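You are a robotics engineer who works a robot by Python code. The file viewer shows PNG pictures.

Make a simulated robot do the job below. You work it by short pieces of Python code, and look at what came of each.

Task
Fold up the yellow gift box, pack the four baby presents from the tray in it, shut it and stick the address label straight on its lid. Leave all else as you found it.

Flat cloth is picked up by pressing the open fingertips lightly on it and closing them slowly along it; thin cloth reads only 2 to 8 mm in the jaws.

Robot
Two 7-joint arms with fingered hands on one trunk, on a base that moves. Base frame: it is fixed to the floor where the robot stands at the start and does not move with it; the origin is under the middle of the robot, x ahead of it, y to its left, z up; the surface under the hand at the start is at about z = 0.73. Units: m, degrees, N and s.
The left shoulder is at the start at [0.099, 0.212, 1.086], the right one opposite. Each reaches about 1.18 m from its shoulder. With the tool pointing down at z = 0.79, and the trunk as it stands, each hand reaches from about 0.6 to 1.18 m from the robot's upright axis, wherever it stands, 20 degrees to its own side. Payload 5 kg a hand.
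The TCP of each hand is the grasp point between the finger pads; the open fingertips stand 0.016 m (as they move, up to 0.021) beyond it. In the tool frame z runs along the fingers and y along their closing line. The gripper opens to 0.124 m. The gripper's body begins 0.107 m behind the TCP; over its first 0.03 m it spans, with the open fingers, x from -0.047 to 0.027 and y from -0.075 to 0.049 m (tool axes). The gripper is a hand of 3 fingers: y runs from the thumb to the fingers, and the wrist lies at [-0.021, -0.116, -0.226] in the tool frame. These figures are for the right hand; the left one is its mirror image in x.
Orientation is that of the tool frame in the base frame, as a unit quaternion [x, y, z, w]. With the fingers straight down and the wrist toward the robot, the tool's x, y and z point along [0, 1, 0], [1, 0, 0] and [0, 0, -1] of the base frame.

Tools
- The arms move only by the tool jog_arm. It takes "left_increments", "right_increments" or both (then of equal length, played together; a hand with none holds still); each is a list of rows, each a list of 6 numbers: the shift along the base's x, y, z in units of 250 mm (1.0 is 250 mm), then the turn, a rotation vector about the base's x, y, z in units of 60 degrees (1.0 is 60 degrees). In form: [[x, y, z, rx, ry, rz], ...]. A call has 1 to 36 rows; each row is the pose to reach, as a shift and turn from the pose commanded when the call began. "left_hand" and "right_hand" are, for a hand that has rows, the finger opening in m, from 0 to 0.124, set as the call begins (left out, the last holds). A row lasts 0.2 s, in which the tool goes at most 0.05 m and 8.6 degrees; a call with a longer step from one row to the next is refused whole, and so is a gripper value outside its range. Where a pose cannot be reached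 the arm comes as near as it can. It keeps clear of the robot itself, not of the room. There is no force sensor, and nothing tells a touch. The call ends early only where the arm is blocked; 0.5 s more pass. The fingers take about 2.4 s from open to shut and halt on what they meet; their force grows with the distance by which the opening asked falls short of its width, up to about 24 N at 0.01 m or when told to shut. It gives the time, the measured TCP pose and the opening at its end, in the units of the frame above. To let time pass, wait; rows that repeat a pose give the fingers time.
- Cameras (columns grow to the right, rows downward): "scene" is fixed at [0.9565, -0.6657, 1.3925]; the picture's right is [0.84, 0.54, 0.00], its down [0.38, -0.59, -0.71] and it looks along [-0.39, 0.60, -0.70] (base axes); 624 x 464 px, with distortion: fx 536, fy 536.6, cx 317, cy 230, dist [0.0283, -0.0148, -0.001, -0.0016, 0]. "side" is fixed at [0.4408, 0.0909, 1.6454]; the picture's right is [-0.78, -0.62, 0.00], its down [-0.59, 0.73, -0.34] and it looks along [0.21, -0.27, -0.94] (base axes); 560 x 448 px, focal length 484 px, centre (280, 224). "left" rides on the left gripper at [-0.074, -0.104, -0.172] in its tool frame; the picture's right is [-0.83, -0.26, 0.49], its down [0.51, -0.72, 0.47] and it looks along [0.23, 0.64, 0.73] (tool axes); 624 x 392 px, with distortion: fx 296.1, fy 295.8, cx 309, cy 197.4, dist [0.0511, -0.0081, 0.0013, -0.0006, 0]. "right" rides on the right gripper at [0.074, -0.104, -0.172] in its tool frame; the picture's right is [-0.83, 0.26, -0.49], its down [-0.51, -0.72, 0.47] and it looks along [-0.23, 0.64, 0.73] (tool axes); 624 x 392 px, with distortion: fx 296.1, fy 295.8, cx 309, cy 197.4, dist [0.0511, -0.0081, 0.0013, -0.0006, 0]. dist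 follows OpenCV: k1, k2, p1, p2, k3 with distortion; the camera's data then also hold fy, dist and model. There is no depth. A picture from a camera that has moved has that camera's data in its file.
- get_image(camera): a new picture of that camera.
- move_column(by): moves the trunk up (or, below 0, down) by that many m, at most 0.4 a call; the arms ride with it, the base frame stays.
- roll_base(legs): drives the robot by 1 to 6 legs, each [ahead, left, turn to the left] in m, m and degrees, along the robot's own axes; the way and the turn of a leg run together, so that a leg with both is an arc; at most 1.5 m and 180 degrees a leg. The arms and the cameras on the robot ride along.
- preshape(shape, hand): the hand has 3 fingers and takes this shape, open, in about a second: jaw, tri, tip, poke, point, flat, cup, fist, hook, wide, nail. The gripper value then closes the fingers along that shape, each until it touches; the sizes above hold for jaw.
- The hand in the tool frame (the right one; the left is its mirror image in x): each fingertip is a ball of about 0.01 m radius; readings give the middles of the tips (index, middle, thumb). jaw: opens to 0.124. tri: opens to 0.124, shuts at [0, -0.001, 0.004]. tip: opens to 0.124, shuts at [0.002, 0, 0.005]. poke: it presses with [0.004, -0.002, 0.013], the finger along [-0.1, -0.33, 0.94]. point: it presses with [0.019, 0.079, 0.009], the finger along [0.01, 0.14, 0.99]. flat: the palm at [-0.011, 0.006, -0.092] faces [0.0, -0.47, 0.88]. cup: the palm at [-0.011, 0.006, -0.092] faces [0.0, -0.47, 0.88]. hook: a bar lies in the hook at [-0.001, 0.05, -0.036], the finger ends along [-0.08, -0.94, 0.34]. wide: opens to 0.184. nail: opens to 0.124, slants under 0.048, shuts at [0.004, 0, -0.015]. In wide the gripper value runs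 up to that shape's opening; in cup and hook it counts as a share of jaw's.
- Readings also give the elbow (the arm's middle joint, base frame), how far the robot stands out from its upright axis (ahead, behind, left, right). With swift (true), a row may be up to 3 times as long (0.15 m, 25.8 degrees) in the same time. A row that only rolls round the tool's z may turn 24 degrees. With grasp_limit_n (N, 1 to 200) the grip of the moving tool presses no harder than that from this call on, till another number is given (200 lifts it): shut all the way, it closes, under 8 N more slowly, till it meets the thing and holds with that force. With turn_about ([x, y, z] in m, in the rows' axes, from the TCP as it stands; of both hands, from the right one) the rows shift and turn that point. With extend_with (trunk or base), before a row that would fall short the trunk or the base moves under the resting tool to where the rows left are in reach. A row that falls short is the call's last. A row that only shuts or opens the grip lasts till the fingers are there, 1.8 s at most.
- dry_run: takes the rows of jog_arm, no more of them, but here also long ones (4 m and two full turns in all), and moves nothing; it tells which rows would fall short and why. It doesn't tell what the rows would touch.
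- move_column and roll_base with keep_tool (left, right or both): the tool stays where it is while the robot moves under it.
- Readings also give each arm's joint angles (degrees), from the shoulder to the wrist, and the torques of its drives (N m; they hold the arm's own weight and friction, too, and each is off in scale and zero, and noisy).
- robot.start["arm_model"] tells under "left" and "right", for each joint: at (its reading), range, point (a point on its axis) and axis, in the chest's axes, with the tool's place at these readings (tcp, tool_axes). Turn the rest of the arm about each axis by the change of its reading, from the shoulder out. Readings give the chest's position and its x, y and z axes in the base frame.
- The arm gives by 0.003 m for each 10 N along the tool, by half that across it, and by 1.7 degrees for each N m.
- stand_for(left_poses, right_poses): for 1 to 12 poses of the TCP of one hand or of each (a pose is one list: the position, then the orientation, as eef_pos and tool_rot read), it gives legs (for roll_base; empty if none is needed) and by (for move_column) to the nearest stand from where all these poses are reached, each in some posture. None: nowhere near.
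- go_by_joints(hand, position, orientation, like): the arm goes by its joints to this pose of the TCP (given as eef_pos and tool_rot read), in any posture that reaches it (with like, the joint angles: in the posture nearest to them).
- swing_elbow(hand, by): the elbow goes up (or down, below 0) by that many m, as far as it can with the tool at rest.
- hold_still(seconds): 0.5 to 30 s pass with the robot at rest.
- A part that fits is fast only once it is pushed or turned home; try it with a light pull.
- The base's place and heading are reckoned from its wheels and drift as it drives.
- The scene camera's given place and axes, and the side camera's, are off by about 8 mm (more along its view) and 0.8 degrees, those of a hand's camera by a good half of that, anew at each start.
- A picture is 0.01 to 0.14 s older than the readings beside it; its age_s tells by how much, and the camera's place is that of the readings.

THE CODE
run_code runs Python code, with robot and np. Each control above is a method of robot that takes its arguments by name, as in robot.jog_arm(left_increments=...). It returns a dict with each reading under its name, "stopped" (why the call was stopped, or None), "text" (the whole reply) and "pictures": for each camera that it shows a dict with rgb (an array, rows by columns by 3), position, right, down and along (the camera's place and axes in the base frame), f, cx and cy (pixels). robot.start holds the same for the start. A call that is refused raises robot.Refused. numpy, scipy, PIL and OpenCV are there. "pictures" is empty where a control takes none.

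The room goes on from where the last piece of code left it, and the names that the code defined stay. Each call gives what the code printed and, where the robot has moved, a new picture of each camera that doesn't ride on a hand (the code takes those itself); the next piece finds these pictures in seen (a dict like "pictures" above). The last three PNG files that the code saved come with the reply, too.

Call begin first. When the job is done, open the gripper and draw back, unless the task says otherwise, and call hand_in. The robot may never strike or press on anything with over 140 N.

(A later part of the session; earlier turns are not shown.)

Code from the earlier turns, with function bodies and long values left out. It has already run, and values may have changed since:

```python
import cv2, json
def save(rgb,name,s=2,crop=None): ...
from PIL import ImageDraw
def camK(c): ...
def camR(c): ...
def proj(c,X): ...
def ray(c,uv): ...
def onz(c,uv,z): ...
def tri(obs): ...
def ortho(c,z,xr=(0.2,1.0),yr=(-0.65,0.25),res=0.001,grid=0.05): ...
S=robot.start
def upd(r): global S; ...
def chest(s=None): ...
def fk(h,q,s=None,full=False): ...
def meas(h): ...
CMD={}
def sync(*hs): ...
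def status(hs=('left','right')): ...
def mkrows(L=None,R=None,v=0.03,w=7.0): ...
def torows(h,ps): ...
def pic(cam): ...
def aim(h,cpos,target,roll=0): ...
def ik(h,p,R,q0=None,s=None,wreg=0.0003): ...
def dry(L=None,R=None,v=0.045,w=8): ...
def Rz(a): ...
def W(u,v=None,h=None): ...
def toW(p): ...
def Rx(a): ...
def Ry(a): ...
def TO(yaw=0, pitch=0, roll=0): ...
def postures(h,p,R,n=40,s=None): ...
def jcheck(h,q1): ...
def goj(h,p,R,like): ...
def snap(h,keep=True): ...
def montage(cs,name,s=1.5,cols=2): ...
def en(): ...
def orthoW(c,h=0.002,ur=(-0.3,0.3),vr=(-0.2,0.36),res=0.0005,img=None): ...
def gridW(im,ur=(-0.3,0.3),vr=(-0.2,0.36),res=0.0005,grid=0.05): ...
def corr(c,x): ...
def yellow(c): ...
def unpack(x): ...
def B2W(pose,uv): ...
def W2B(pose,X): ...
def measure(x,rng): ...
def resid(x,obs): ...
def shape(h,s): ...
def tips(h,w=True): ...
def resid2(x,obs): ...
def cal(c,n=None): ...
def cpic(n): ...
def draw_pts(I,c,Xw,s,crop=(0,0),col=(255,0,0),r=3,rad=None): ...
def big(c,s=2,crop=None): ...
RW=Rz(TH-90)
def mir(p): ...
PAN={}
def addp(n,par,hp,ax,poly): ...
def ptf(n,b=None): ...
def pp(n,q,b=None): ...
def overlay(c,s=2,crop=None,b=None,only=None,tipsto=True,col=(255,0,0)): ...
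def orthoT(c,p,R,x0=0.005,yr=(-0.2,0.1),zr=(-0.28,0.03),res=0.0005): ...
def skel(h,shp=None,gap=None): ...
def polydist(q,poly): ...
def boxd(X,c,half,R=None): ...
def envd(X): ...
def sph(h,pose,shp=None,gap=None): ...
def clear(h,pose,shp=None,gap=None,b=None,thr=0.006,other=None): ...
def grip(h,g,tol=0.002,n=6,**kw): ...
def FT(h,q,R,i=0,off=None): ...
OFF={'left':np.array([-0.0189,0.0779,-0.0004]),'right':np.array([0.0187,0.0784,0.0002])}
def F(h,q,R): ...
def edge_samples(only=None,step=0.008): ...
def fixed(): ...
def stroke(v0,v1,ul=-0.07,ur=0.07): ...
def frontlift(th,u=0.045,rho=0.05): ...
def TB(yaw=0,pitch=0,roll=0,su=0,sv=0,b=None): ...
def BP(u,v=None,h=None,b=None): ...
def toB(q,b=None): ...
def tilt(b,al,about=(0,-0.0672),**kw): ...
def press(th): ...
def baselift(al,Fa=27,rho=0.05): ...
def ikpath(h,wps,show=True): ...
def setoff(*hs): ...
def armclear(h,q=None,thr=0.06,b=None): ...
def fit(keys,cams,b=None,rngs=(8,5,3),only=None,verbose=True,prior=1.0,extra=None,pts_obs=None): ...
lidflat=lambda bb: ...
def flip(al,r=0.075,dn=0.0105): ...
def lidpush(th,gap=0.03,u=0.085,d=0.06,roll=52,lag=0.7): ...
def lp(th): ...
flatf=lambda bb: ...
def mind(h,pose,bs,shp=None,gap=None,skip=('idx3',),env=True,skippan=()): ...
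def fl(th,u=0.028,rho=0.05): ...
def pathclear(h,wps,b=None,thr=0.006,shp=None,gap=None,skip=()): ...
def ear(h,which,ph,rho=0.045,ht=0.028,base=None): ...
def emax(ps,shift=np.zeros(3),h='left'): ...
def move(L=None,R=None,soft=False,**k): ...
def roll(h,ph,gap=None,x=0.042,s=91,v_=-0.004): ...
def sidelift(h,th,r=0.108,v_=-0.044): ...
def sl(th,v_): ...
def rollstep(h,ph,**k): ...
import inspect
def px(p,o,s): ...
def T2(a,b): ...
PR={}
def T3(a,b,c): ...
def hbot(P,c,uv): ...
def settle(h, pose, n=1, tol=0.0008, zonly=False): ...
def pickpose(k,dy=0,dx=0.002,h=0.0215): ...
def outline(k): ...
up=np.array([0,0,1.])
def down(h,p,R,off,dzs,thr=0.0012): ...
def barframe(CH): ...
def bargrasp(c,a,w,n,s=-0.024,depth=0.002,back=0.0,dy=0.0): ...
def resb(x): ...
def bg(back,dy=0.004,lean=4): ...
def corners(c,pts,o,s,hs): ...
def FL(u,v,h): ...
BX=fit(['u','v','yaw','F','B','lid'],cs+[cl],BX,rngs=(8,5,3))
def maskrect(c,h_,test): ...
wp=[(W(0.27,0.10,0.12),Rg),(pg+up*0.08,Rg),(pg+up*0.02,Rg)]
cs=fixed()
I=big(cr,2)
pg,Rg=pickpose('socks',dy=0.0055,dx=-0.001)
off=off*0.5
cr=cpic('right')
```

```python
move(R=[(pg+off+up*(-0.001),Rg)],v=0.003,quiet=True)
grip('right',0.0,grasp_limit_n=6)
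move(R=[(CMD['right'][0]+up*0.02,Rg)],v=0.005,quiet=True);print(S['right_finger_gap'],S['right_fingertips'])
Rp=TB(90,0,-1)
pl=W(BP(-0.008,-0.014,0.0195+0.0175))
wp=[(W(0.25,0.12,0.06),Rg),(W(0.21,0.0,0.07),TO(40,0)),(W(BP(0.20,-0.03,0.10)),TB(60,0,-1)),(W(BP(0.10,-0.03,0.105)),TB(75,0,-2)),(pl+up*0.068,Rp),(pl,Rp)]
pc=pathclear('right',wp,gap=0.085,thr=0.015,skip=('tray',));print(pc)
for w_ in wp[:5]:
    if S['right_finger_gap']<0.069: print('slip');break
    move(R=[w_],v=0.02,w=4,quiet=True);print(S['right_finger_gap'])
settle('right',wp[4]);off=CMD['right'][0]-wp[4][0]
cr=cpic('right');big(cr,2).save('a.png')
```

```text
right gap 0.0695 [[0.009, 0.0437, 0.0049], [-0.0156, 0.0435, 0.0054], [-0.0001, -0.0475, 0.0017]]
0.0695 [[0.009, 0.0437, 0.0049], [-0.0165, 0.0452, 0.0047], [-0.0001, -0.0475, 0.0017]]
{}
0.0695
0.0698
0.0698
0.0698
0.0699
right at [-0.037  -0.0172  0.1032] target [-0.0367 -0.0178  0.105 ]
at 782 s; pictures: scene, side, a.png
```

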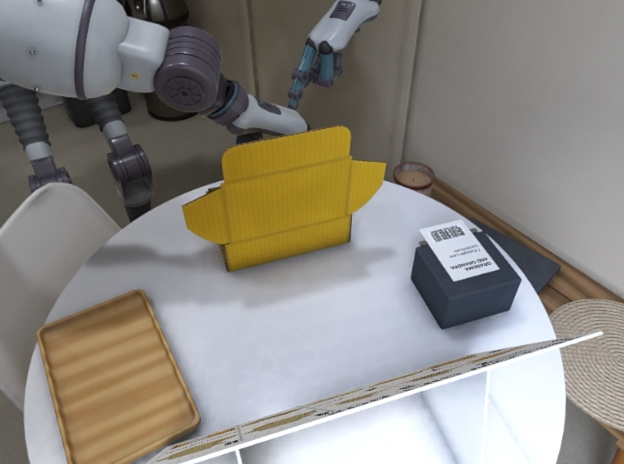

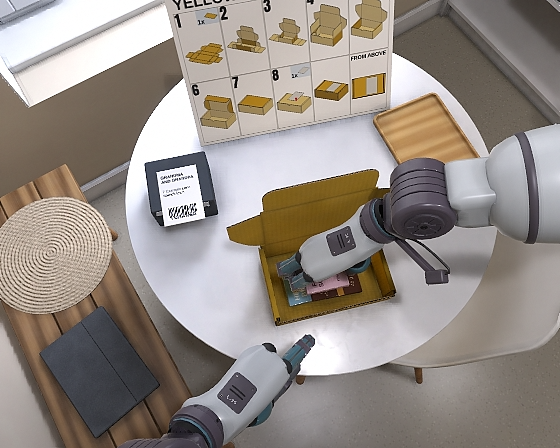

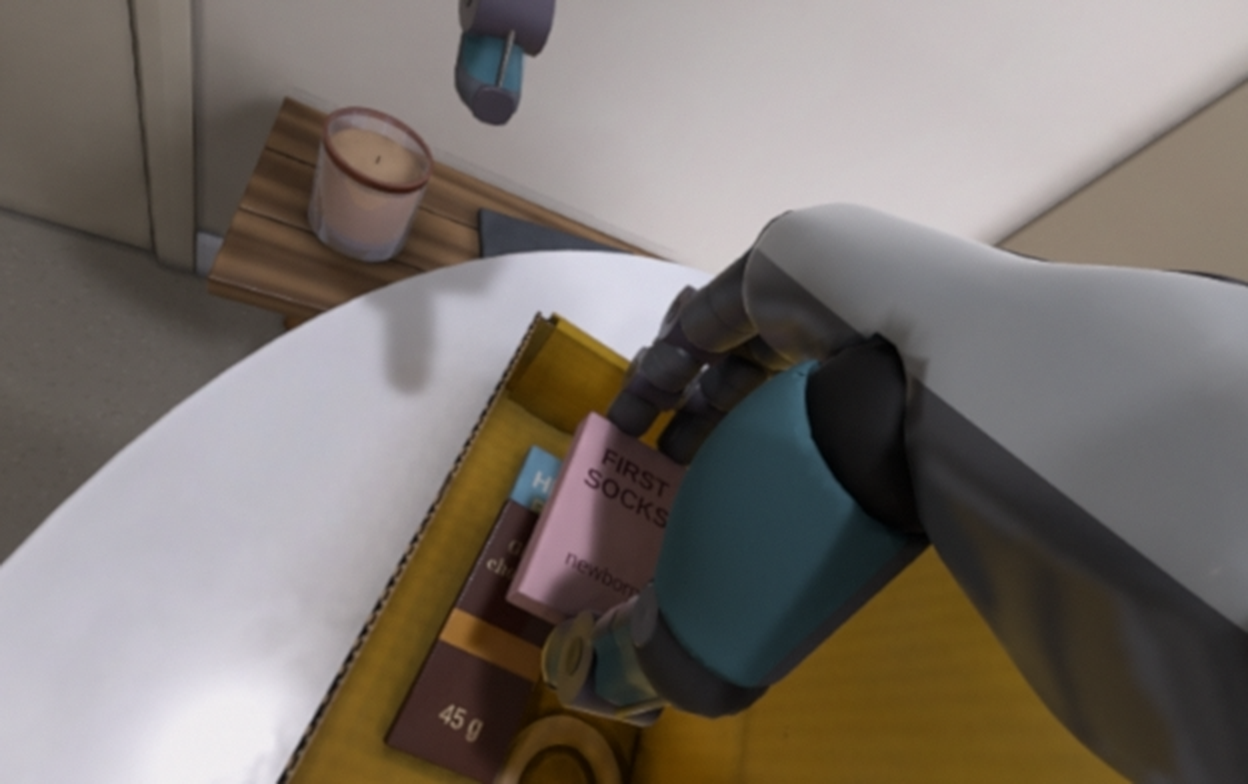

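```python
off=off*0.5
pl=W(BP(-0.008,-0.017,0.037))
move(R=[(pl+off+up*0.018,Rp)],v=0.01,quiet=True)
down('right',pl,Rp,off,(0.011,0.008,0.005,0.002,0.0,-0.002),thr=0.0022)
grip('right',0.085,grasp_limit_n=200)
move(R=[(CMD['right'][0]+up*0.02,Rp)],v=0.005,quiet=True)
move(R=[(pl+up*0.075,Rp),(W(BP(0.08,-0.04,0.13)),TB(60,0,0))],v=0.02,w=5,quiet=True)
cr=cpic('right');big(cr,2).save('a.png')
move(R=[(W(0.20,-0.03,0.14),TO(40,0))],v=0.02,w=5,quiet=True)
cs=fixed();cl=cpic('left');BX=fit(['u','v','yaw','F','B','lid'],cs+[cl,cr],BX)
overlay(cs[1],7,(250,210,410,335),only=['F','base']).save('b.png');big(cl,4,(220,80,420,300)).save('c.png')
```

```text
0.011 [-0.0358 -0.0225  0.046 ] -2.0
0.008 [-0.0365 -0.0226  0.0444] -0.6
0.005 [-0.0365 -0.0216  0.0414] -0.6
0.002 [-0.0367 -0.0219  0.039 ] 0.0
0.0 [-0.0369 -0.0218  0.0387] 1.7
-0.002 [-0.0366 -0.0222  0.0387] 3.7
right gap 0.0848 [[0.0084, 0.0526, 0.0048], [-0.0157, 0.0521, 0.0049], [-0.0003, -0.0533, 0.0033]]
{'u': -0.0287, 'v': -0.0019, 'yaw': 0.9, 'F': 83.7, 'B': 88.2, 'lid': -2.9} [154, 192, 166, 146] med 0.64
at 794 s; pictures: scene, side, a.png, b.png, c.png
```

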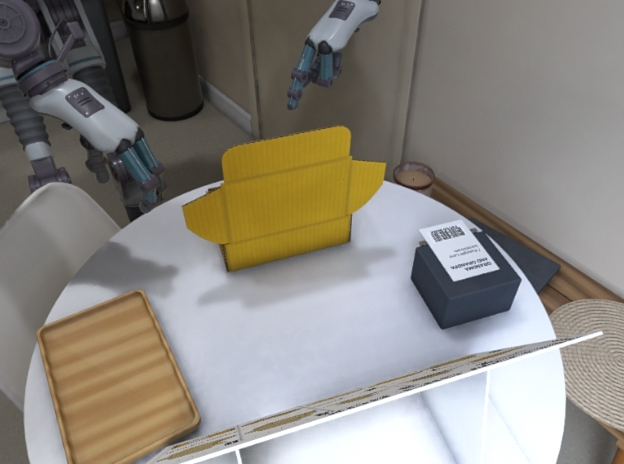

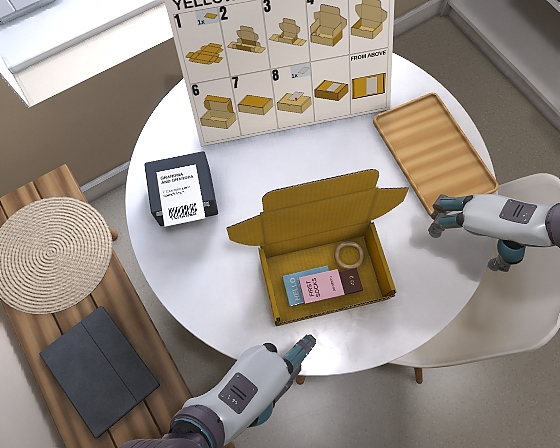

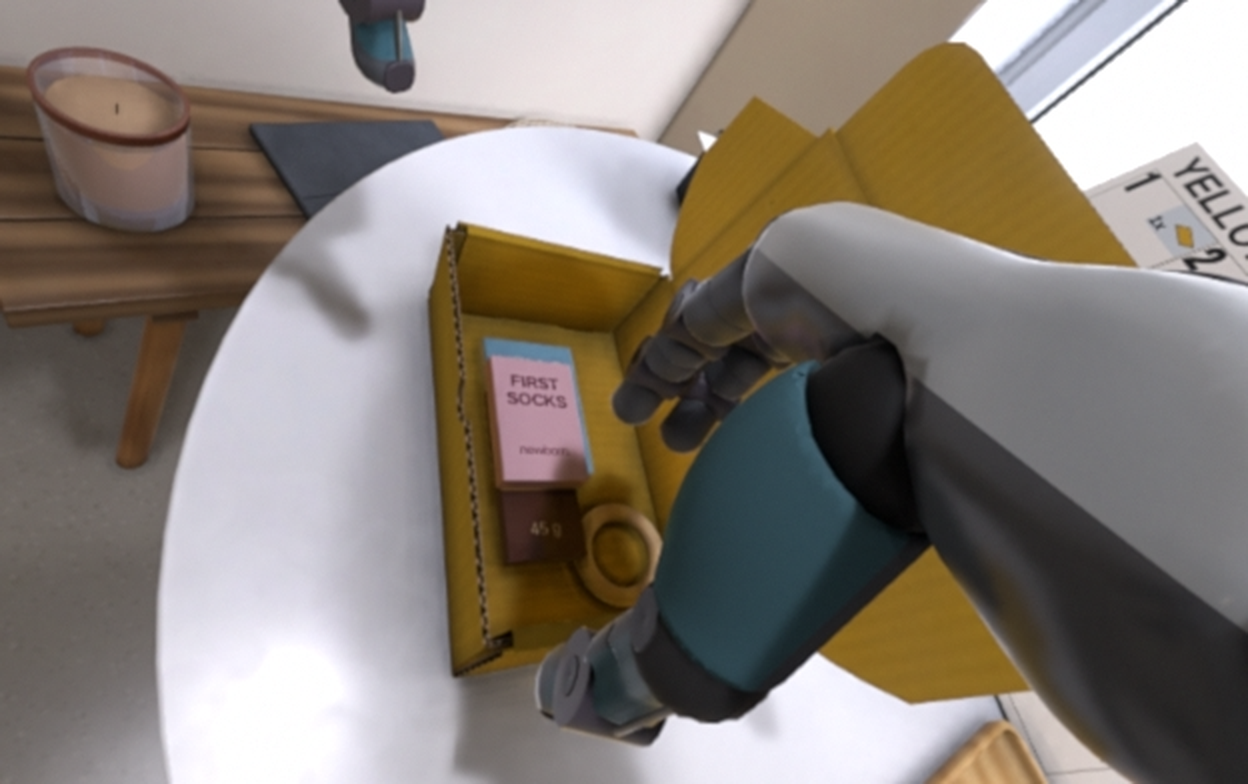

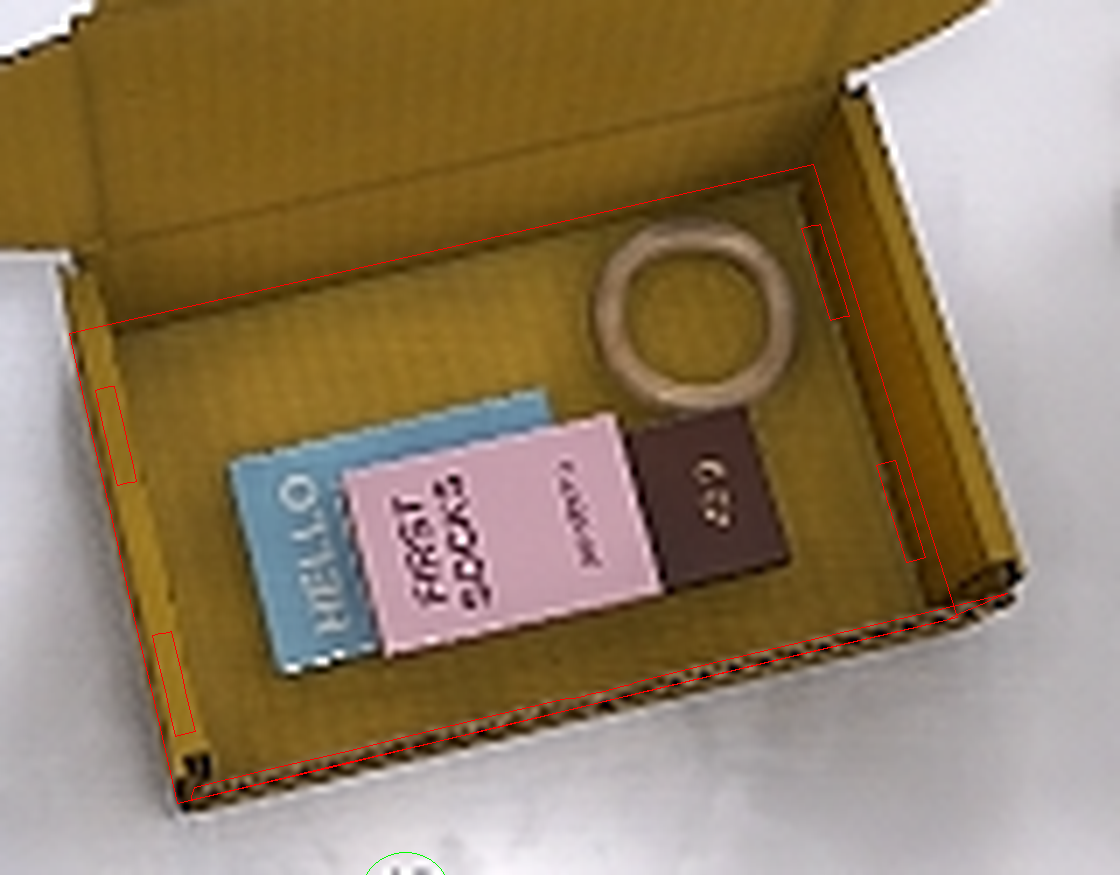

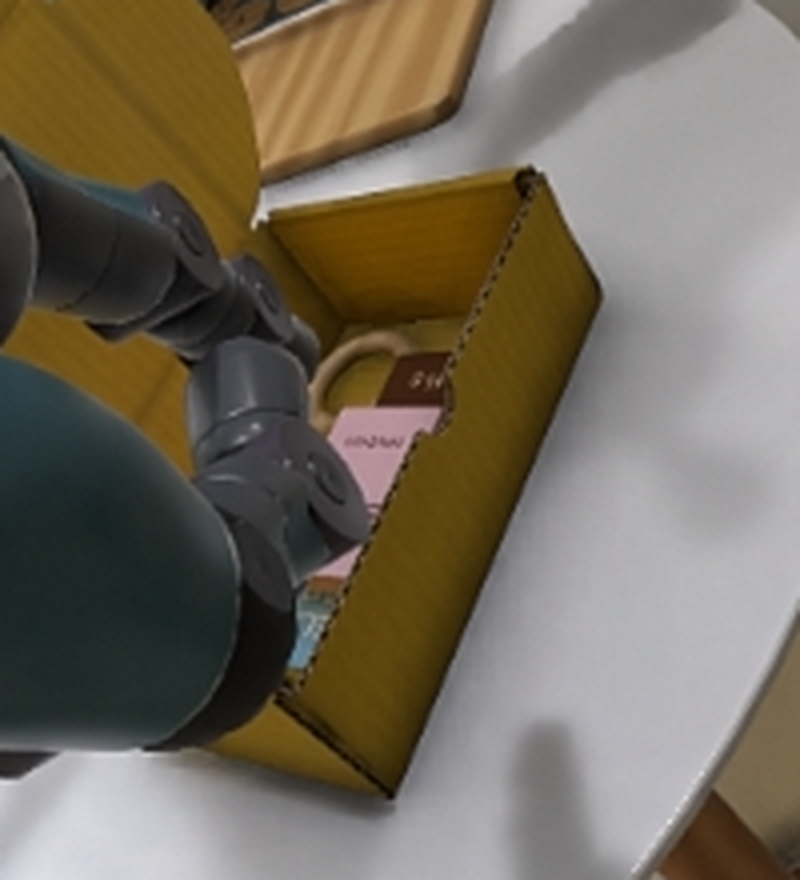

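```python
cs=fixed();BX=fit(['u','v','yaw','B','lid'],cs,dict(BX,F=85));RB=RW*Rz(BX['yaw'])
def drawhand(I,c,h,s,o,col=(0,255,0),step=1):
    nm,X,r=sph(h,meas(h))
    for x_,r_ in list(zip(X,r))[::step]: draw_pts(I,c,x_[None],s,np.array(o),col=col,rad=r_)
move(R=[(W(0.17,-0.08,0.11),TO(5,0))],rg=0.03,v=0.02,quiet=True);grip('right',0.03)
cl=cpic('left')
uv=proj(cl,meas('right')[0][None])[0];print(uv)
o=(int(max(0,uv[0]-70)),int(max(0,uv[1]-120)));crop=(*o,o[0]+170,o[1]+160)
I=big(cl,6,crop);I.save('a.png');drawhand(I,cl,'right',6,o);I.save('b.png')
print(S['right_fingertips'],toW(cl['position']))
```

```text
{'u': -0.0277, 'v': -0.0051, 'yaw': 0.7, 'B': 86.3, 'lid': -1.3} [153, 193] med 0.36
right gap 0.0315 [[0.0092, 0.0242, 0.0049], [-0.0161, 0.025, 0.0044], [0.0004, -0.0259, 0.0034]]
[370.5505  55.9669]
[[0.0092, 0.0242, 0.0049], [-0.0161, 0.025, 0.0044], [0.0004, -0.0259, 0.0034]] [-0.2191 -0.3137  0.3074]
at 796 s; pictures: scene, side, a.png, b.png
```

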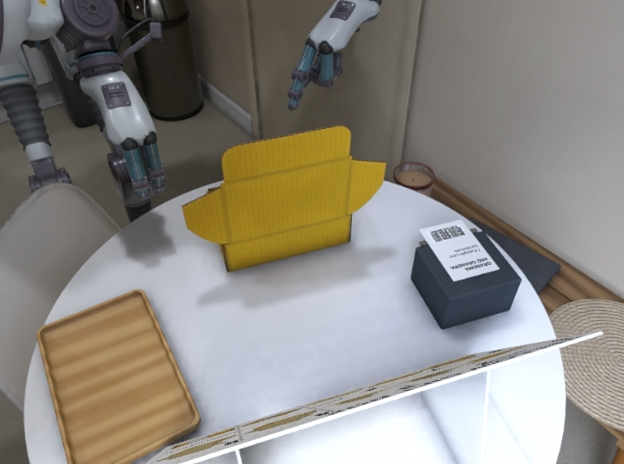

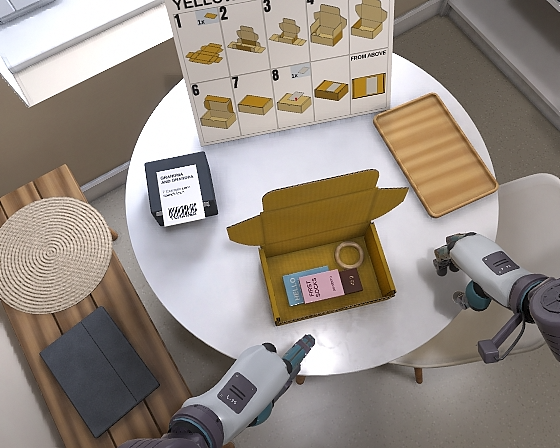

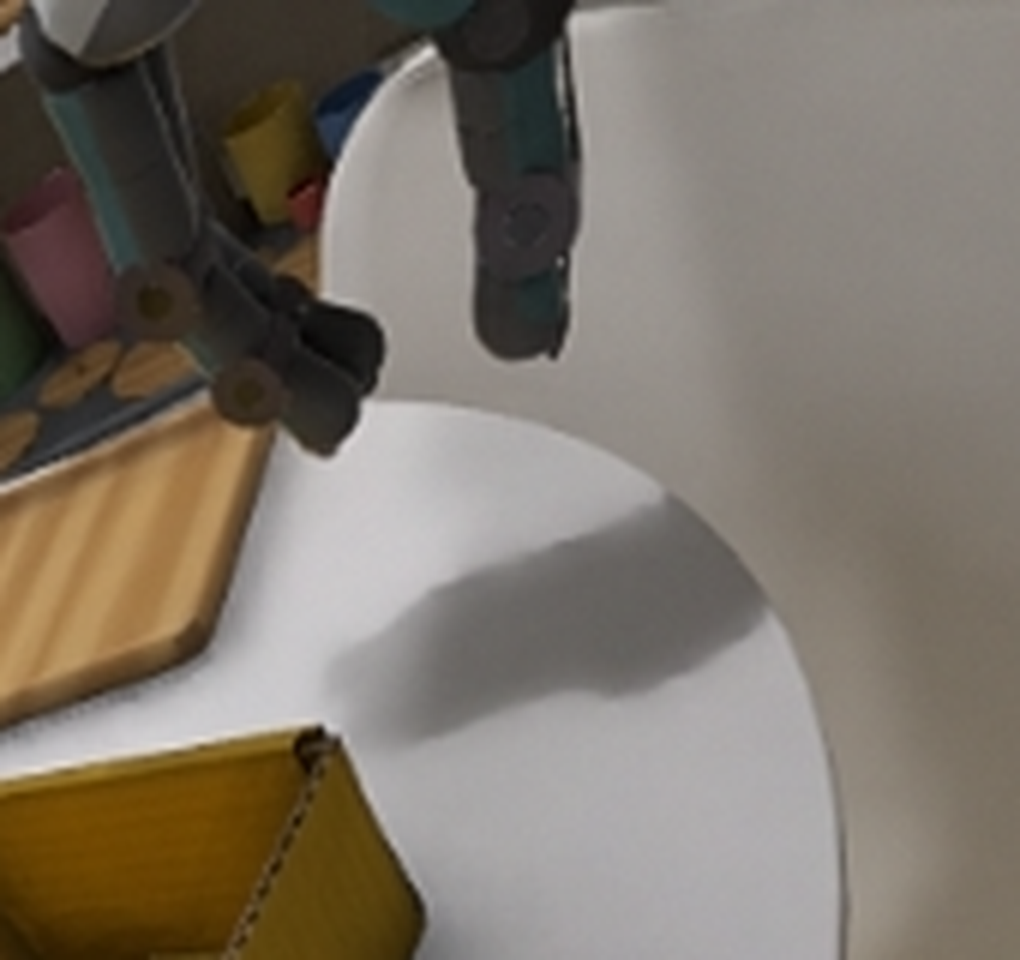

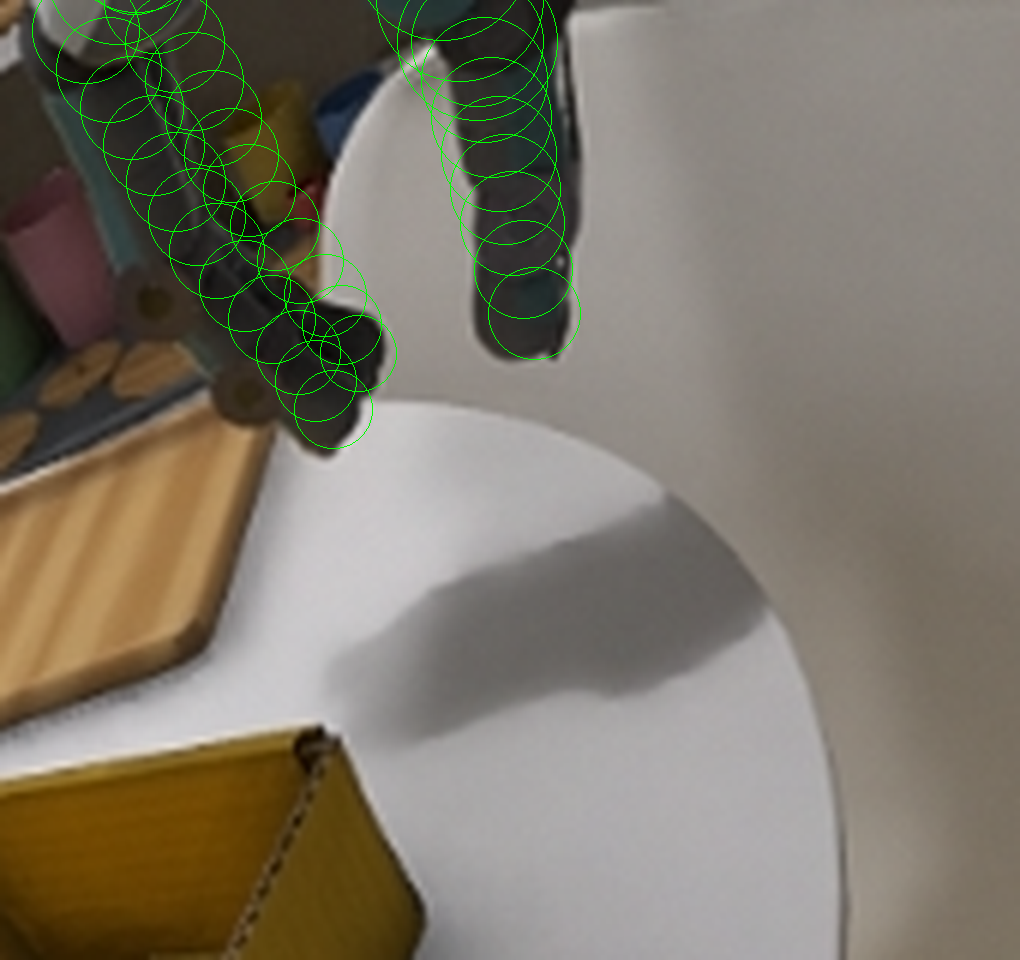

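```python
move(R=[(W(0.17,-0.06,0.06),TO(25,0))],v=0.02,quiet=True)
HV=[]
for g_ in (0.0,0.07):
    grip('right',g_);cl=cpic('left');HV.append((cl,meas('right'),g_))
ims=[]
for cl,m_,g_ in HV:
    crop=(290,0,470,130);I=big(cl,6,crop);dr=ImageDraw.Draw(I)
    for y in np.arange(-0.08,0.0801,0.02):
        for z in np.arange(-0.12,0.0201,0.02):
            x=0.019 if y>-0.005 else 0.012
            uv=(proj(cl,(m_[0]+m_[1].apply([x,y,z]))[None])[0]-crop[:2]+0.5)*6
            dr.ellipse([uv[0]-2,uv[1]-2,uv[0]+2,uv[1]+2],fill=(255,0,0) if abs(y)<1e-6 or abs(z)<1e-6 else (0,255,255))
    ims.append(I)
ims[0].save('a.png');ims[1].save('b.png')
```

```text
right gap 0.0 [[0.0087, 0.0055, 0.005], [-0.0153, 0.0031, 0.0032], [-0.0001, -0.0086, 0.0032]]
right gap 0.0672 [[0.0079, 0.0441, 0.005], [-0.0164, 0.0455, 0.0054], [0.0004, -0.0457, 0.0033]]
at 802 s; pictures: scene, side, a.png, b.png
```

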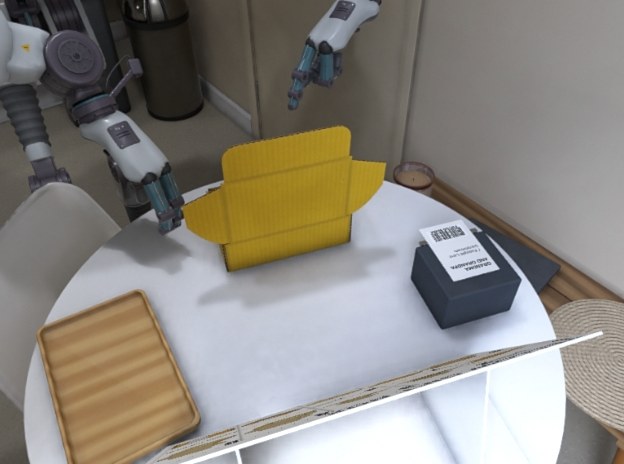

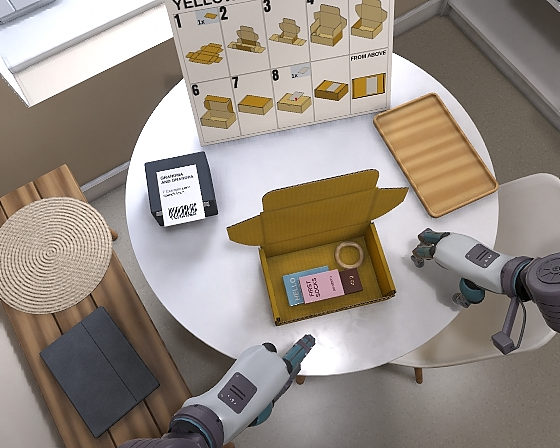

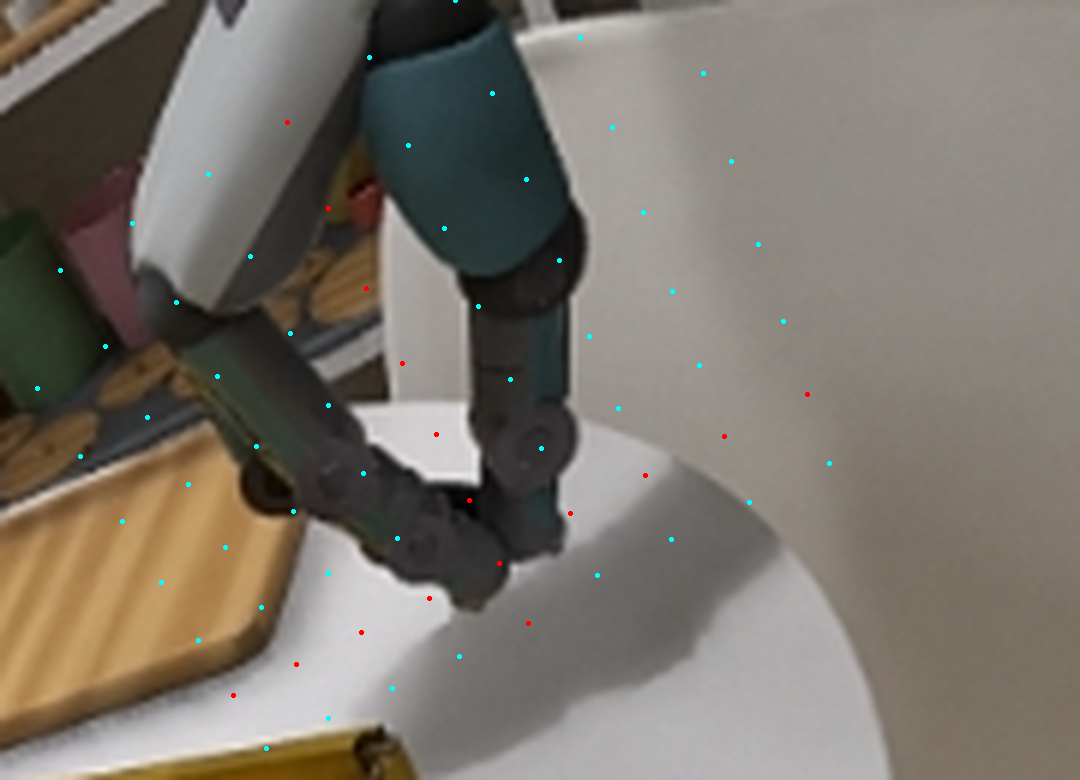

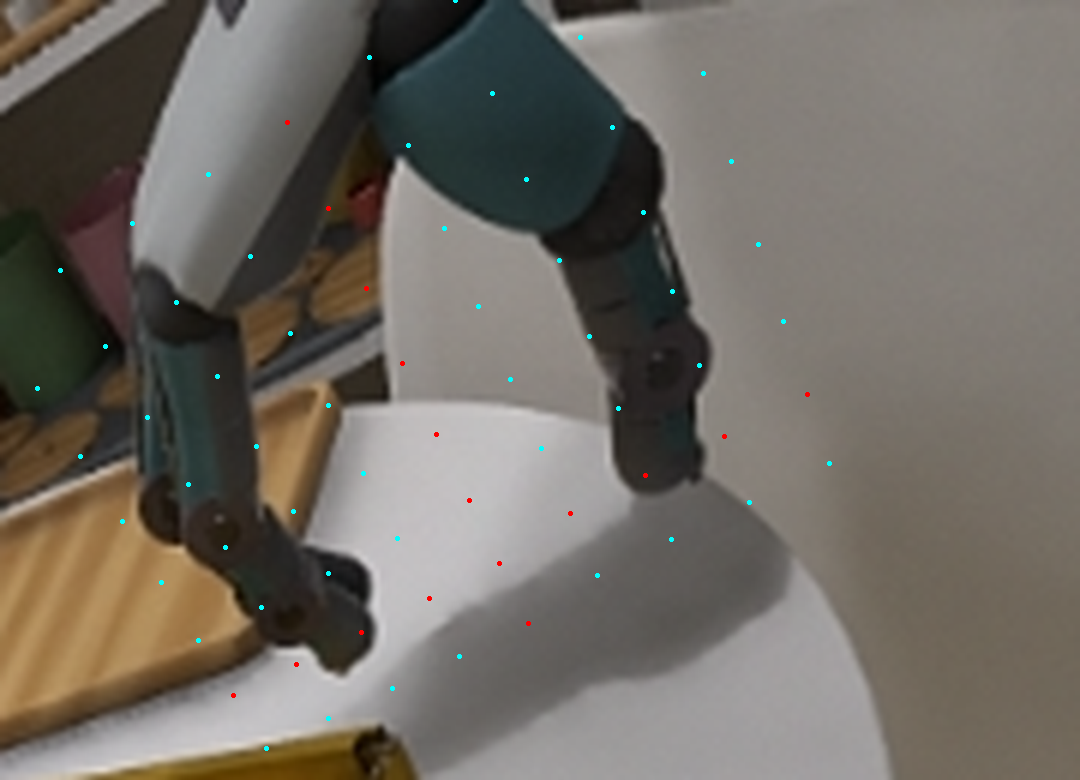

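```python
s_=inspect.getsource(skel)
s_=s_.replace("""    if shp in('tip','nail')""","""    if shp in('jaw','tip','tri'):
        G=[0,.03,.067,.124];ip=lambda v:float(np.interp(gap,G,v))
        I[1]=[.009,ip([.031,.049,.06,.075]),-.042];I[2]=[.009,ip([.018,.036,.055,.074]),-.014]
        M[1]=[-.017,ip([.046,.06,.07,.08]),-.04];M[2]=[-.016,ip([.024,.041,.059,.076]),-.013]
        Th[1]=[.004,-ip([.035,.045,.055,.062]),-.066];Th[2]=[.001,-ip([.021,.035,.052,.07]),-.022]
    if shp in('tip','nail')""",1).replace("cap('thb2',Th[1],Th[2],.014,.012);cap('thb3',Th[2],Th[3],.012,.011)","cap('thb2',Th[1],Th[2],.014,.014);cap('thb3',Th[2],Th[3],.014,.011)")
exec(s_)
cl=HV[1][0];crop=(290,0,470,130);I=big(cl,6,crop);drawhand(I,cl,'right',6,crop[:2]);I.save('a.png')
def lidgrip(u,r,roll,b=None,yaw=0):
    b=b or BX;q=pp('lid',np.array([[u,0.1365+r,0.0]]),b)[0]
    R=TB(yaw,0,roll,su=b['B']+b['lid']-90,b=b)
    return W(q)-R.apply([0,0,0.004]),R
for u,r,ro in((-0.08,0.095,-48),(-0.082,0.10,-55),(-0.085,0.10,-45),(-0.08,0.10,-60)):
    g=lidgrip(u,r,ro)
    print(u,r,ro,[{k:v for k,v in clear('left',g,'jaw',0.003,b=dict(BX,tuck=t),thr=0.015).items() if k not in('lid',)} for t in(0,30,60,90,110)])
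    ikpath('left',[g]);print(emax(g)[0])
```

```text
-0.08 0.095 -48 [{'tuck': ('thb2', 13.5), 'wL': ('mid3', 2.0)}, {'tuck': ('thb2', 13.5), 'wL': ('mid3', 2.0)}, {'tuck': ('thb2', 9.7), 'wL': ('mid3', 2.0)}, {'tuck': ('thb2', 1.0), 'wL': ('mid3', 2.0)}, {'tuck': ('thb2', -5.0), 'wL': ('mid3', 2.0)}]
   [ 77.  41. -32.  65.  96. -67.   7.] 0.0 0.0 [-0.21 -0.47  0.27] {}
0.426
-0.082 0.1 -55 [{'tuck': ('idx2', 11.6), 'wL': ('mid3', 1.8)}, {'tuck': ('idx2', 11.6), 'wL': ('mid3', 1.8)}, {'tuck': ('thb2', 10.5), 'wL': ('mid3', 1.8)}, {'tuck': ('thb2', 2.4), 'wL': ('mid3', 1.8)}, {'tuck': ('thb2', -3.5), 'wL': ('mid3', 1.8)}]
   [ 76.  40. -31.  62. 102. -67.   5.] 0.0 0.0 [-0.21 -0.46  0.26] {}
0.422
-0.085 0.1 -45 [{'tuck': ('idx2', 10.9), 'wL': ('mid3', 0.3)}, {'tuck': ('idx2', 10.9), 'wL': ('mid3', 0.3)}, {'tuck': ('thb2', 7.6), 'wL': ('mid3', 0.3)}, {'tuck': ('thb2', -0.3), 'wL': ('mid3', 0.3)}, {'tuck': ('thb2', -4.7), 'wL': ('mid3', 0.3)}]
   [ 78.  41. -32.  66.  93. -67.   7.] 0.0 0.0 [-0.22 -0.46  0.27] {}
0.427
-0.08 0.1 -60 [{'tuck': ('idx2', 12.1), 'wL': ('mid3', 3.6)}, {'tuck': ('idx2', 12.1), 'wL': ('mid3', 3.6)}, {'tuck': ('thb2', 11.7), 'wL': ('mid3', 3.6)}, {'tuck': ('thb2', 3.5), 'wL': ('mid3', 3.6)}, {'tuck': ('thb2', -3.1), 'wL': ('mid3', 3.6)}]
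   [ 76.  40. -30.  60. 106. -67.   4.] 0.0 0.0 [-0.21 -0.46  0.26] {}
0.419
at 802 s; pictures: a.png
```

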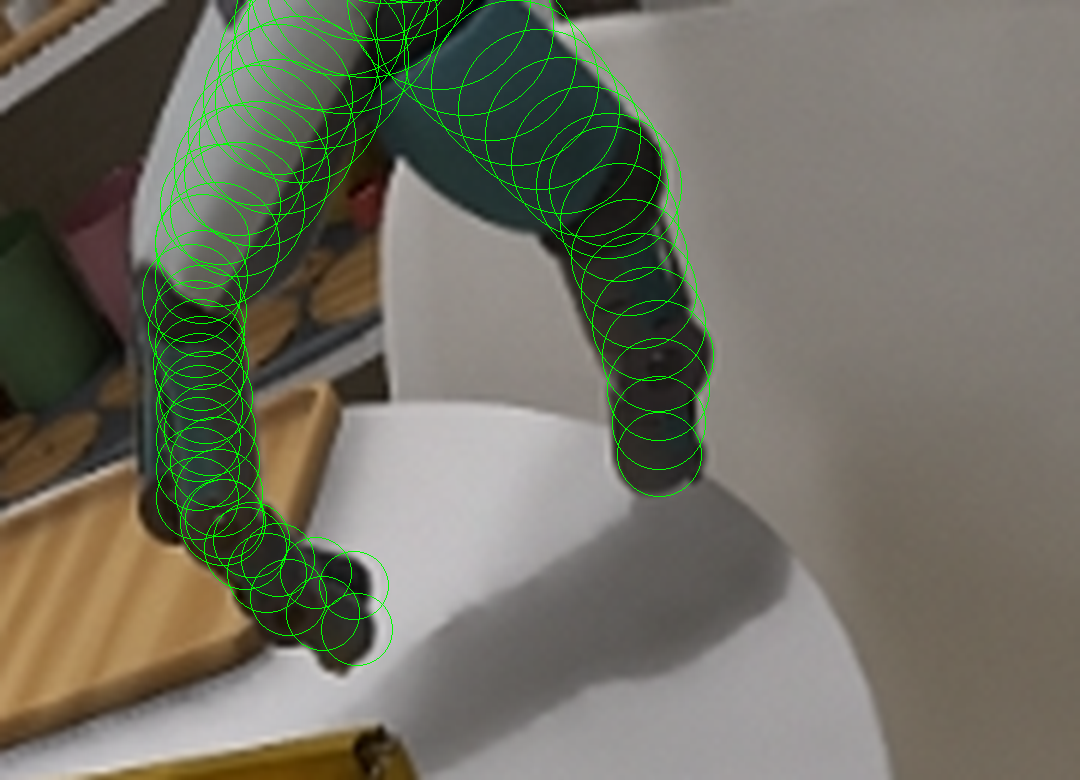

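```python
for u,r,ro in((-0.082,0.095,-70),(-0.084,0.10,-70),(-0.084,0.10,-80),(-0.084,0.092,-65),(-0.084,0.104,-85)):
    g=lidgrip(u,r,ro)
    print(u,r,ro,[{k:v for k,v in clear('left',g,'jaw',0.003,b=dict(BX,tuck=t),thr=0.02).items() if k not in('lid','wL')} for t in(0,90,105)])
    nm,X,rr=sph('left',g,'jaw',0.003);R_,t_=ptf('wL',BX);q=(X-t_)@R_;d=np.hypot(polydist(q[:,:2],PAN['wL']['poly']),q[:,2])-0.0012-rr
    m=np.array([n_ in('palm','thb1','idx1','mid1') for n_ in nm]);print('  wing vs palm',d[m].min().round(4),np.array(nm)[m][d[m].argmin()])
    ikpath('left',[g]);print(emax(g)[0])
```

```text
-0.082 0.095 -70 [{'tuck': ('idx2', 16.9)}, {'tuck': ('thb2', 13.4)}, {'tuck': ('thb2', 7.8)}]
  wing vs palm 0.0205 idx1
   [ 74.  38. -28.  55. 114. -69.   2.] 0.0 0.0 [-0.19 -0.46  0.24] {}
0.407
-0.084 0.1 -70 [{'tuck': ('idx3', 13.2)}, {'tuck': ('thb2', 10.3)}, {'tuck': ('thb3', 5.1)}]
  wing vs palm 0.0218 idx1
   [ 75.  38. -28.  55. 114. -69.   2.] 0.0 0.0 [-0.2  -0.46  0.25] {}
0.408
-0.084 0.1 -80 [{'tuck': ('idx3', 13.9)}, {'tuck': ('thb3', 13.5)}, {'tuck': ('thb3', 8.0)}]
  wing vs palm 0.0199 thb1
   [ 73.  36. -26.  50. 121. -71.   1.] 0.0 0.0 [-0.18 -0.45  0.23] {}
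0.395
-0.084 0.092 -65 [{'tuck': ('idx2', 18.3)}, {'tuck': ('thb2', 14.7)}, {'tuck': ('thb2', 9.1)}]
  wing vs palm 0.0206 idx1
   [ 75.  39. -29.  56. 110. -68.   2.] 0.0 0.0 [-0.2  -0.46  0.25] {}
0.412
-0.084 0.104 -85 [{'tuck': ('idx3', 10.2)}, {'tuck': ('idx3', 10.2)}, {'tuck': ('thb3', 5.9)}]
  wing vs palm 0.0194 thb1
   [ 73.  35. -25.  48. 125. -71.   1.] 0.0 0.0 [-0.18 -0.45  0.23] {}
0.389
at 802 s; pictures: none, as the robot has not moved
```

```python
shape('left','jaw');upd(robot.hold_still(seconds=1));grip('left',0.04)
move(R=[(W(0.2,-0.04,0.2),TO(40,0))],v=0.025,quiet=True)
shape('right','point');upd(robot.hold_still(seconds=1));setoff('right');print(OFF)
gL=lidgrip(-0.082,0.097,-70)
def back(g,d): return g[0]-g[1].apply([0,0,d]),g[1]
wp=[(W(BP(-0.2,-0.05,0.21)),TB(-15,0,-40)),back(gL,0.11),gL]
print(pathclear('left',wp,gap=0.04,thr=0.015));ikpath('left',wp);print([round(emax(p)[0],3) for p in wp])
def tk(th,u=-0.025,d=0.048,z=-0.0113,b=None,yaw=65):
    q=pp('tuck',np.array([[u,0.2665+d,z]]),dict(b or BX,tuck=th))[0]
    return F('right',q,TB(yaw,0))
wr=[F('right',BP(0.1,0.03,0.31),TB(55,0)),(tk(0,z=-0.025)[0]+up*0.05,tk(0)[1]),tk(0,z=-0.025)]
print(pathclear('right',wr,thr=0.015));ikpath('right',wr+[tk(50),tk(96)])
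for t in(0,30,60,96): print(t,clear('right',tk(t),b=dict(BX,tuck=t),thr=0.012,other=(gL,'jaw',0.003)))
```

```text
jaw 0.1154 [[-0.0093, 0.0716, 0.0038], [0.0147, 0.0665, 0.005], [-0.0015, -0.0662, 0.0044]] None
left gap 0.0393 [[-0.0082, 0.0299, 0.0048], [0.0166, 0.029, 0.0049], [-0.0002, -0.0306, 0.005]]
point 0.0001 [[0.0191, 0.0788, -0.0009], [-0.013, -0.0098, -0.0618], [0.0258, 0.0398, -0.0338]] None
{'left': array([-0.0185,  0.0769,  0.0002]), 'right': array([0.0189, 0.0775, 0.0007])}
{}
   [ 73.  53. -28.  68. 106. -80. -15.] 0.0 0.0 [-0.27 -0.55  0.31] {}
   [ 87.  36. -26.  31. 112. -82.  -8.] 0.0 0.0 [-0.19 -0.4   0.32] {}
   [ 73.  36. -26.  54. 112. -70.   1.] 0.0 0.0 [-0.19 -0.46  0.25] {}
[0.498, 0.366, 0.404]
{'tuck': ('thb3', 7.0, 0.97)}
   [ 136.   30. -110.  101.   84.  -44.   34.] 0.0 0.0 [ 0.67 -0.17  0.63] {}
   [ 126.   13. -101.   70.   99.  -47.    2.] 0.0 0.0 [ 0.53 -0.14  0.56] {}
   [ 123.   13. -102.   70.   97.  -44.    3.] 0.0 0.0 [ 0.53 -0.14  0.53] {}
   [ 125.   15. -105.   81.   91.  -42.   14.] 0.0 0.0 [ 0.55 -0.14  0.55] {}
   [ 124.   16. -107.   84.   86.  -40.   19.] 0.0 0.0 [ 0.55 -0.14  0.54] {}
0 {'tuck': ('idx2', -1.2)}
30 {'tuck': ('idx3', 1.7)}
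60 {'tuck': ('idx3', 2.0)}
96 {'tuck': ('idx3', 1.8)}
at 810 s; pictures: scene, side
```

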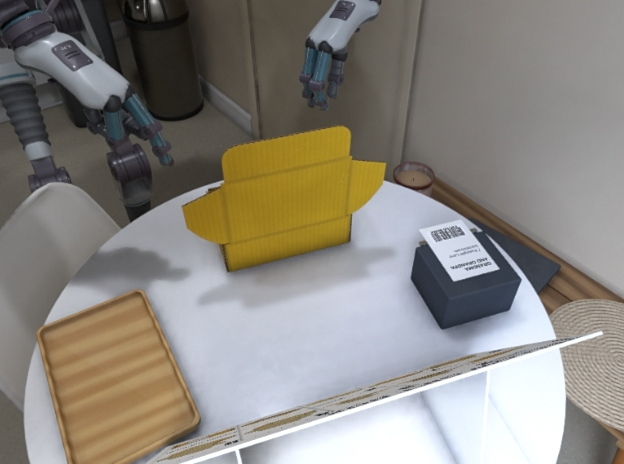

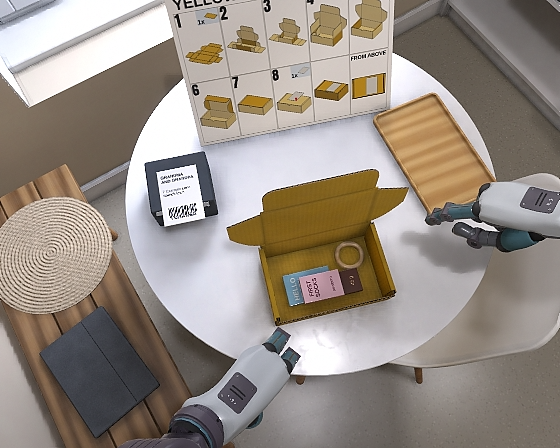

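```python
g1=back(gL,0.05)
wp=[(W(BP(-0.17,-0.04,0.25)),TB(-15,0,-40)),(g1[0]+up*0.065,g1[1]),g1,gL]
print(pathclear('left',wp,gap=0.04,thr=0.015));ikpath('left',wp)
move(L=wp[:2],v=0.02,w=5,quiet=True);settle('left',wp[1])
move(L=wp[2:],v=0.01,quiet=True);settle('left',wp[3])
cl=cpic('left');cs=fixed()
overlay(cl,2).save('a.png');overlay(cs[1],4,(170,140,430,340)).save('b.png')
```

```text
{}
   [ 75.  53. -28.  72. 105. -80.  -9.] 0.0 0.0 [-0.27 -0.54  0.32] {}
   [ 80.  39. -26.  51. 113. -75.   5.] 0.0 0.0 [-0.21 -0.45  0.29] {}
   [ 78.  37. -26.  45. 113. -75.  -2.] 0.0 0.0 [-0.19 -0.44  0.27] {}
   [ 73.  36. -26.  54. 112. -70.   1.] 0.0 0.0 [-0.19 -0.46  0.25] {}
left at [-0.1625  0.0751  0.2508] target [-0.1615  0.0749  0.2507]
left at [-0.114   0.0735  0.1688] target [-0.1145  0.074   0.1687]
at 818 s; pictures: scene, side, a.png, b.png
```

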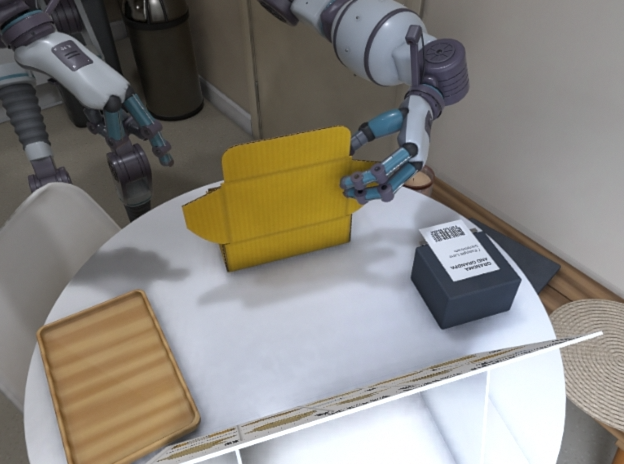

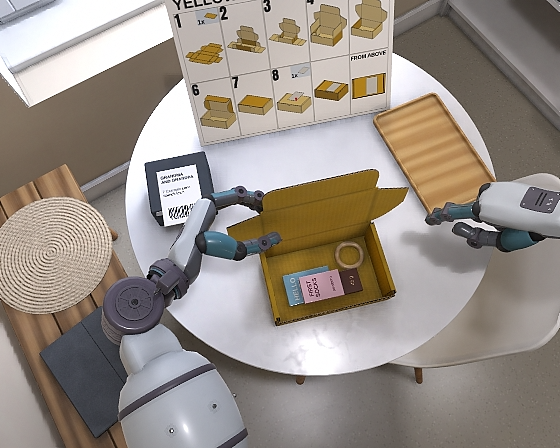

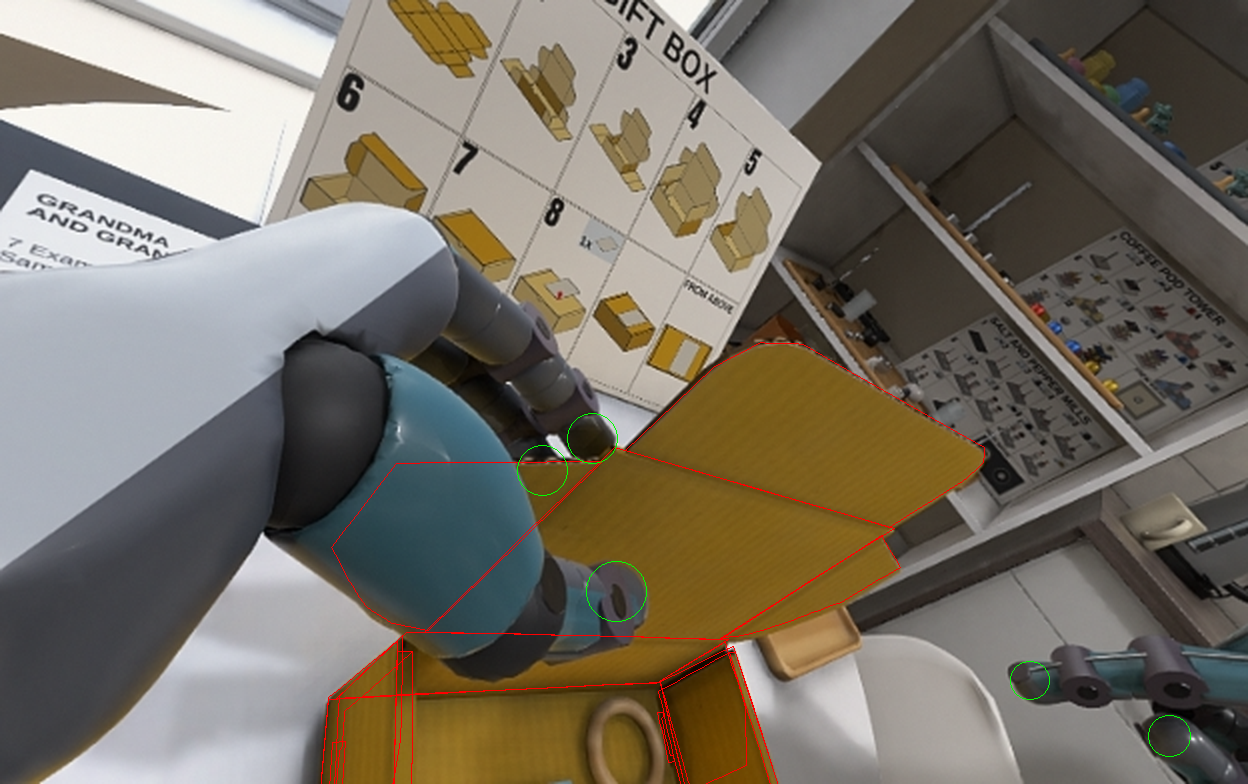

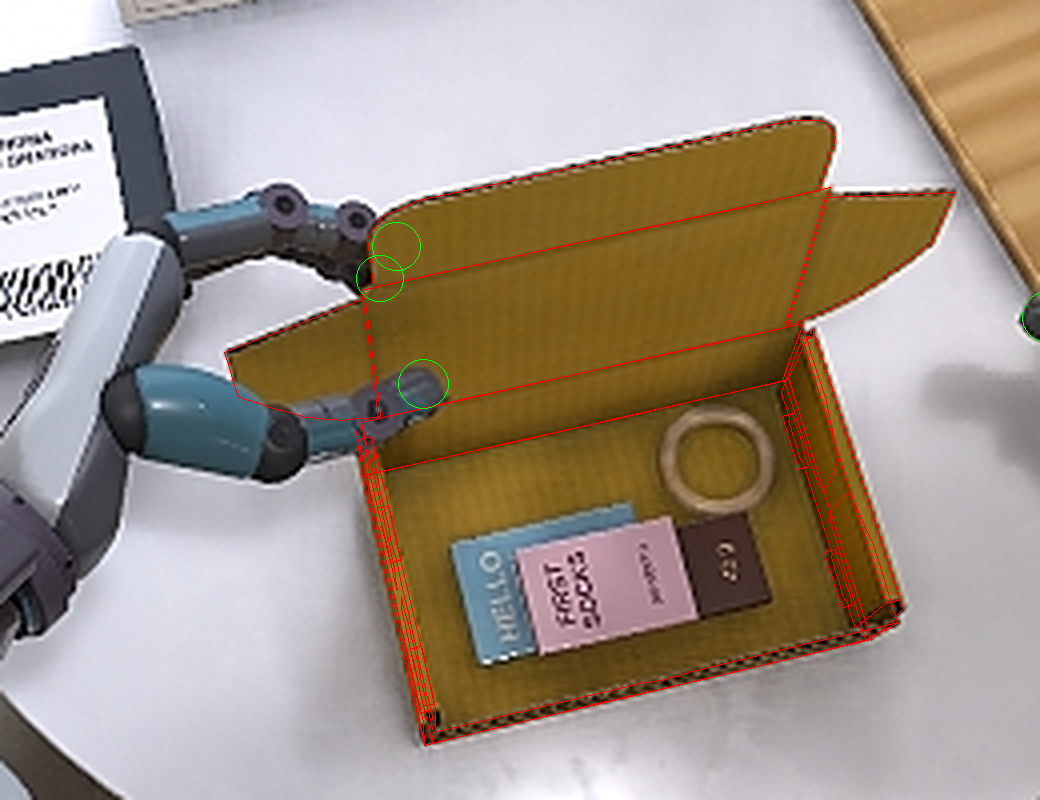

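```python
grip('left',0.0)
cs=fixed();cl=cpic('left');BX=fit(['u','v','yaw','lid','tuck','wL'],cs,BX)
wr=[F('right',BP(0.1,0.03,0.31),TB(55,0)),(tk(0,z=-0.028)[0]+up*0.05,tk(0)[1]),tk(0,z=-0.028,d=0.05)]
print(pathclear('right',wr,thr=0.015))
move(R=wr[:2],v=0.025,quiet=True);move(R=wr[2:],v=0.012,quiet=True);setoff('right')
move(R=[tk(0,z=-0.014,d=0.05)]+[tk(t,d=0.05) for t in(5,10,15,20,25)],v=0.003)
cs=fixed();cl=cpic('left');b=fit(['u','v','yaw','lid','tuck','wL'],cs+[cl],dict(BX,tuck=20),rngs=(12,8,5,3))
overlay(cl,2,b=b).save('a.png');overlay(cs[0],4,(150,60,410,290),b=b).save('b.png')
```

```text
left gap 0.0 [[-0.0071, 0.0051, 0.0047], [0.0156, 0.0061, 0.0034], [0.0014, -0.0118, 0.0029]]
{'u': -0.0275, 'v': -0.0054, 'yaw': 0.8, 'lid': 2.2, 'tuck': 0.2, 'wL': -2.8} [138, 167] med 0.33
{'tuck': ('thb3', 11.5, 0.97)}
right p [ 0.5248 -0.1987  0.9829] err mm [-0.3  1.2  1.2] rot err [-0.1 -0.1 -0.3] gap 0.0001 point q [128.6, 14.3, -108.4, 79.4, 95.4, -40.3, 12.4] elb [0.0599, -0.495, 1.3025]
{'u': -0.0359, 'v': -0.008, 'yaw': -6.7, 'lid': 7.3, 'tuck': 8.4, 'wL': 0.9} [133, 140, 85] med 0.48
at 829 s; pictures: scene, side, a.png, b.png
```

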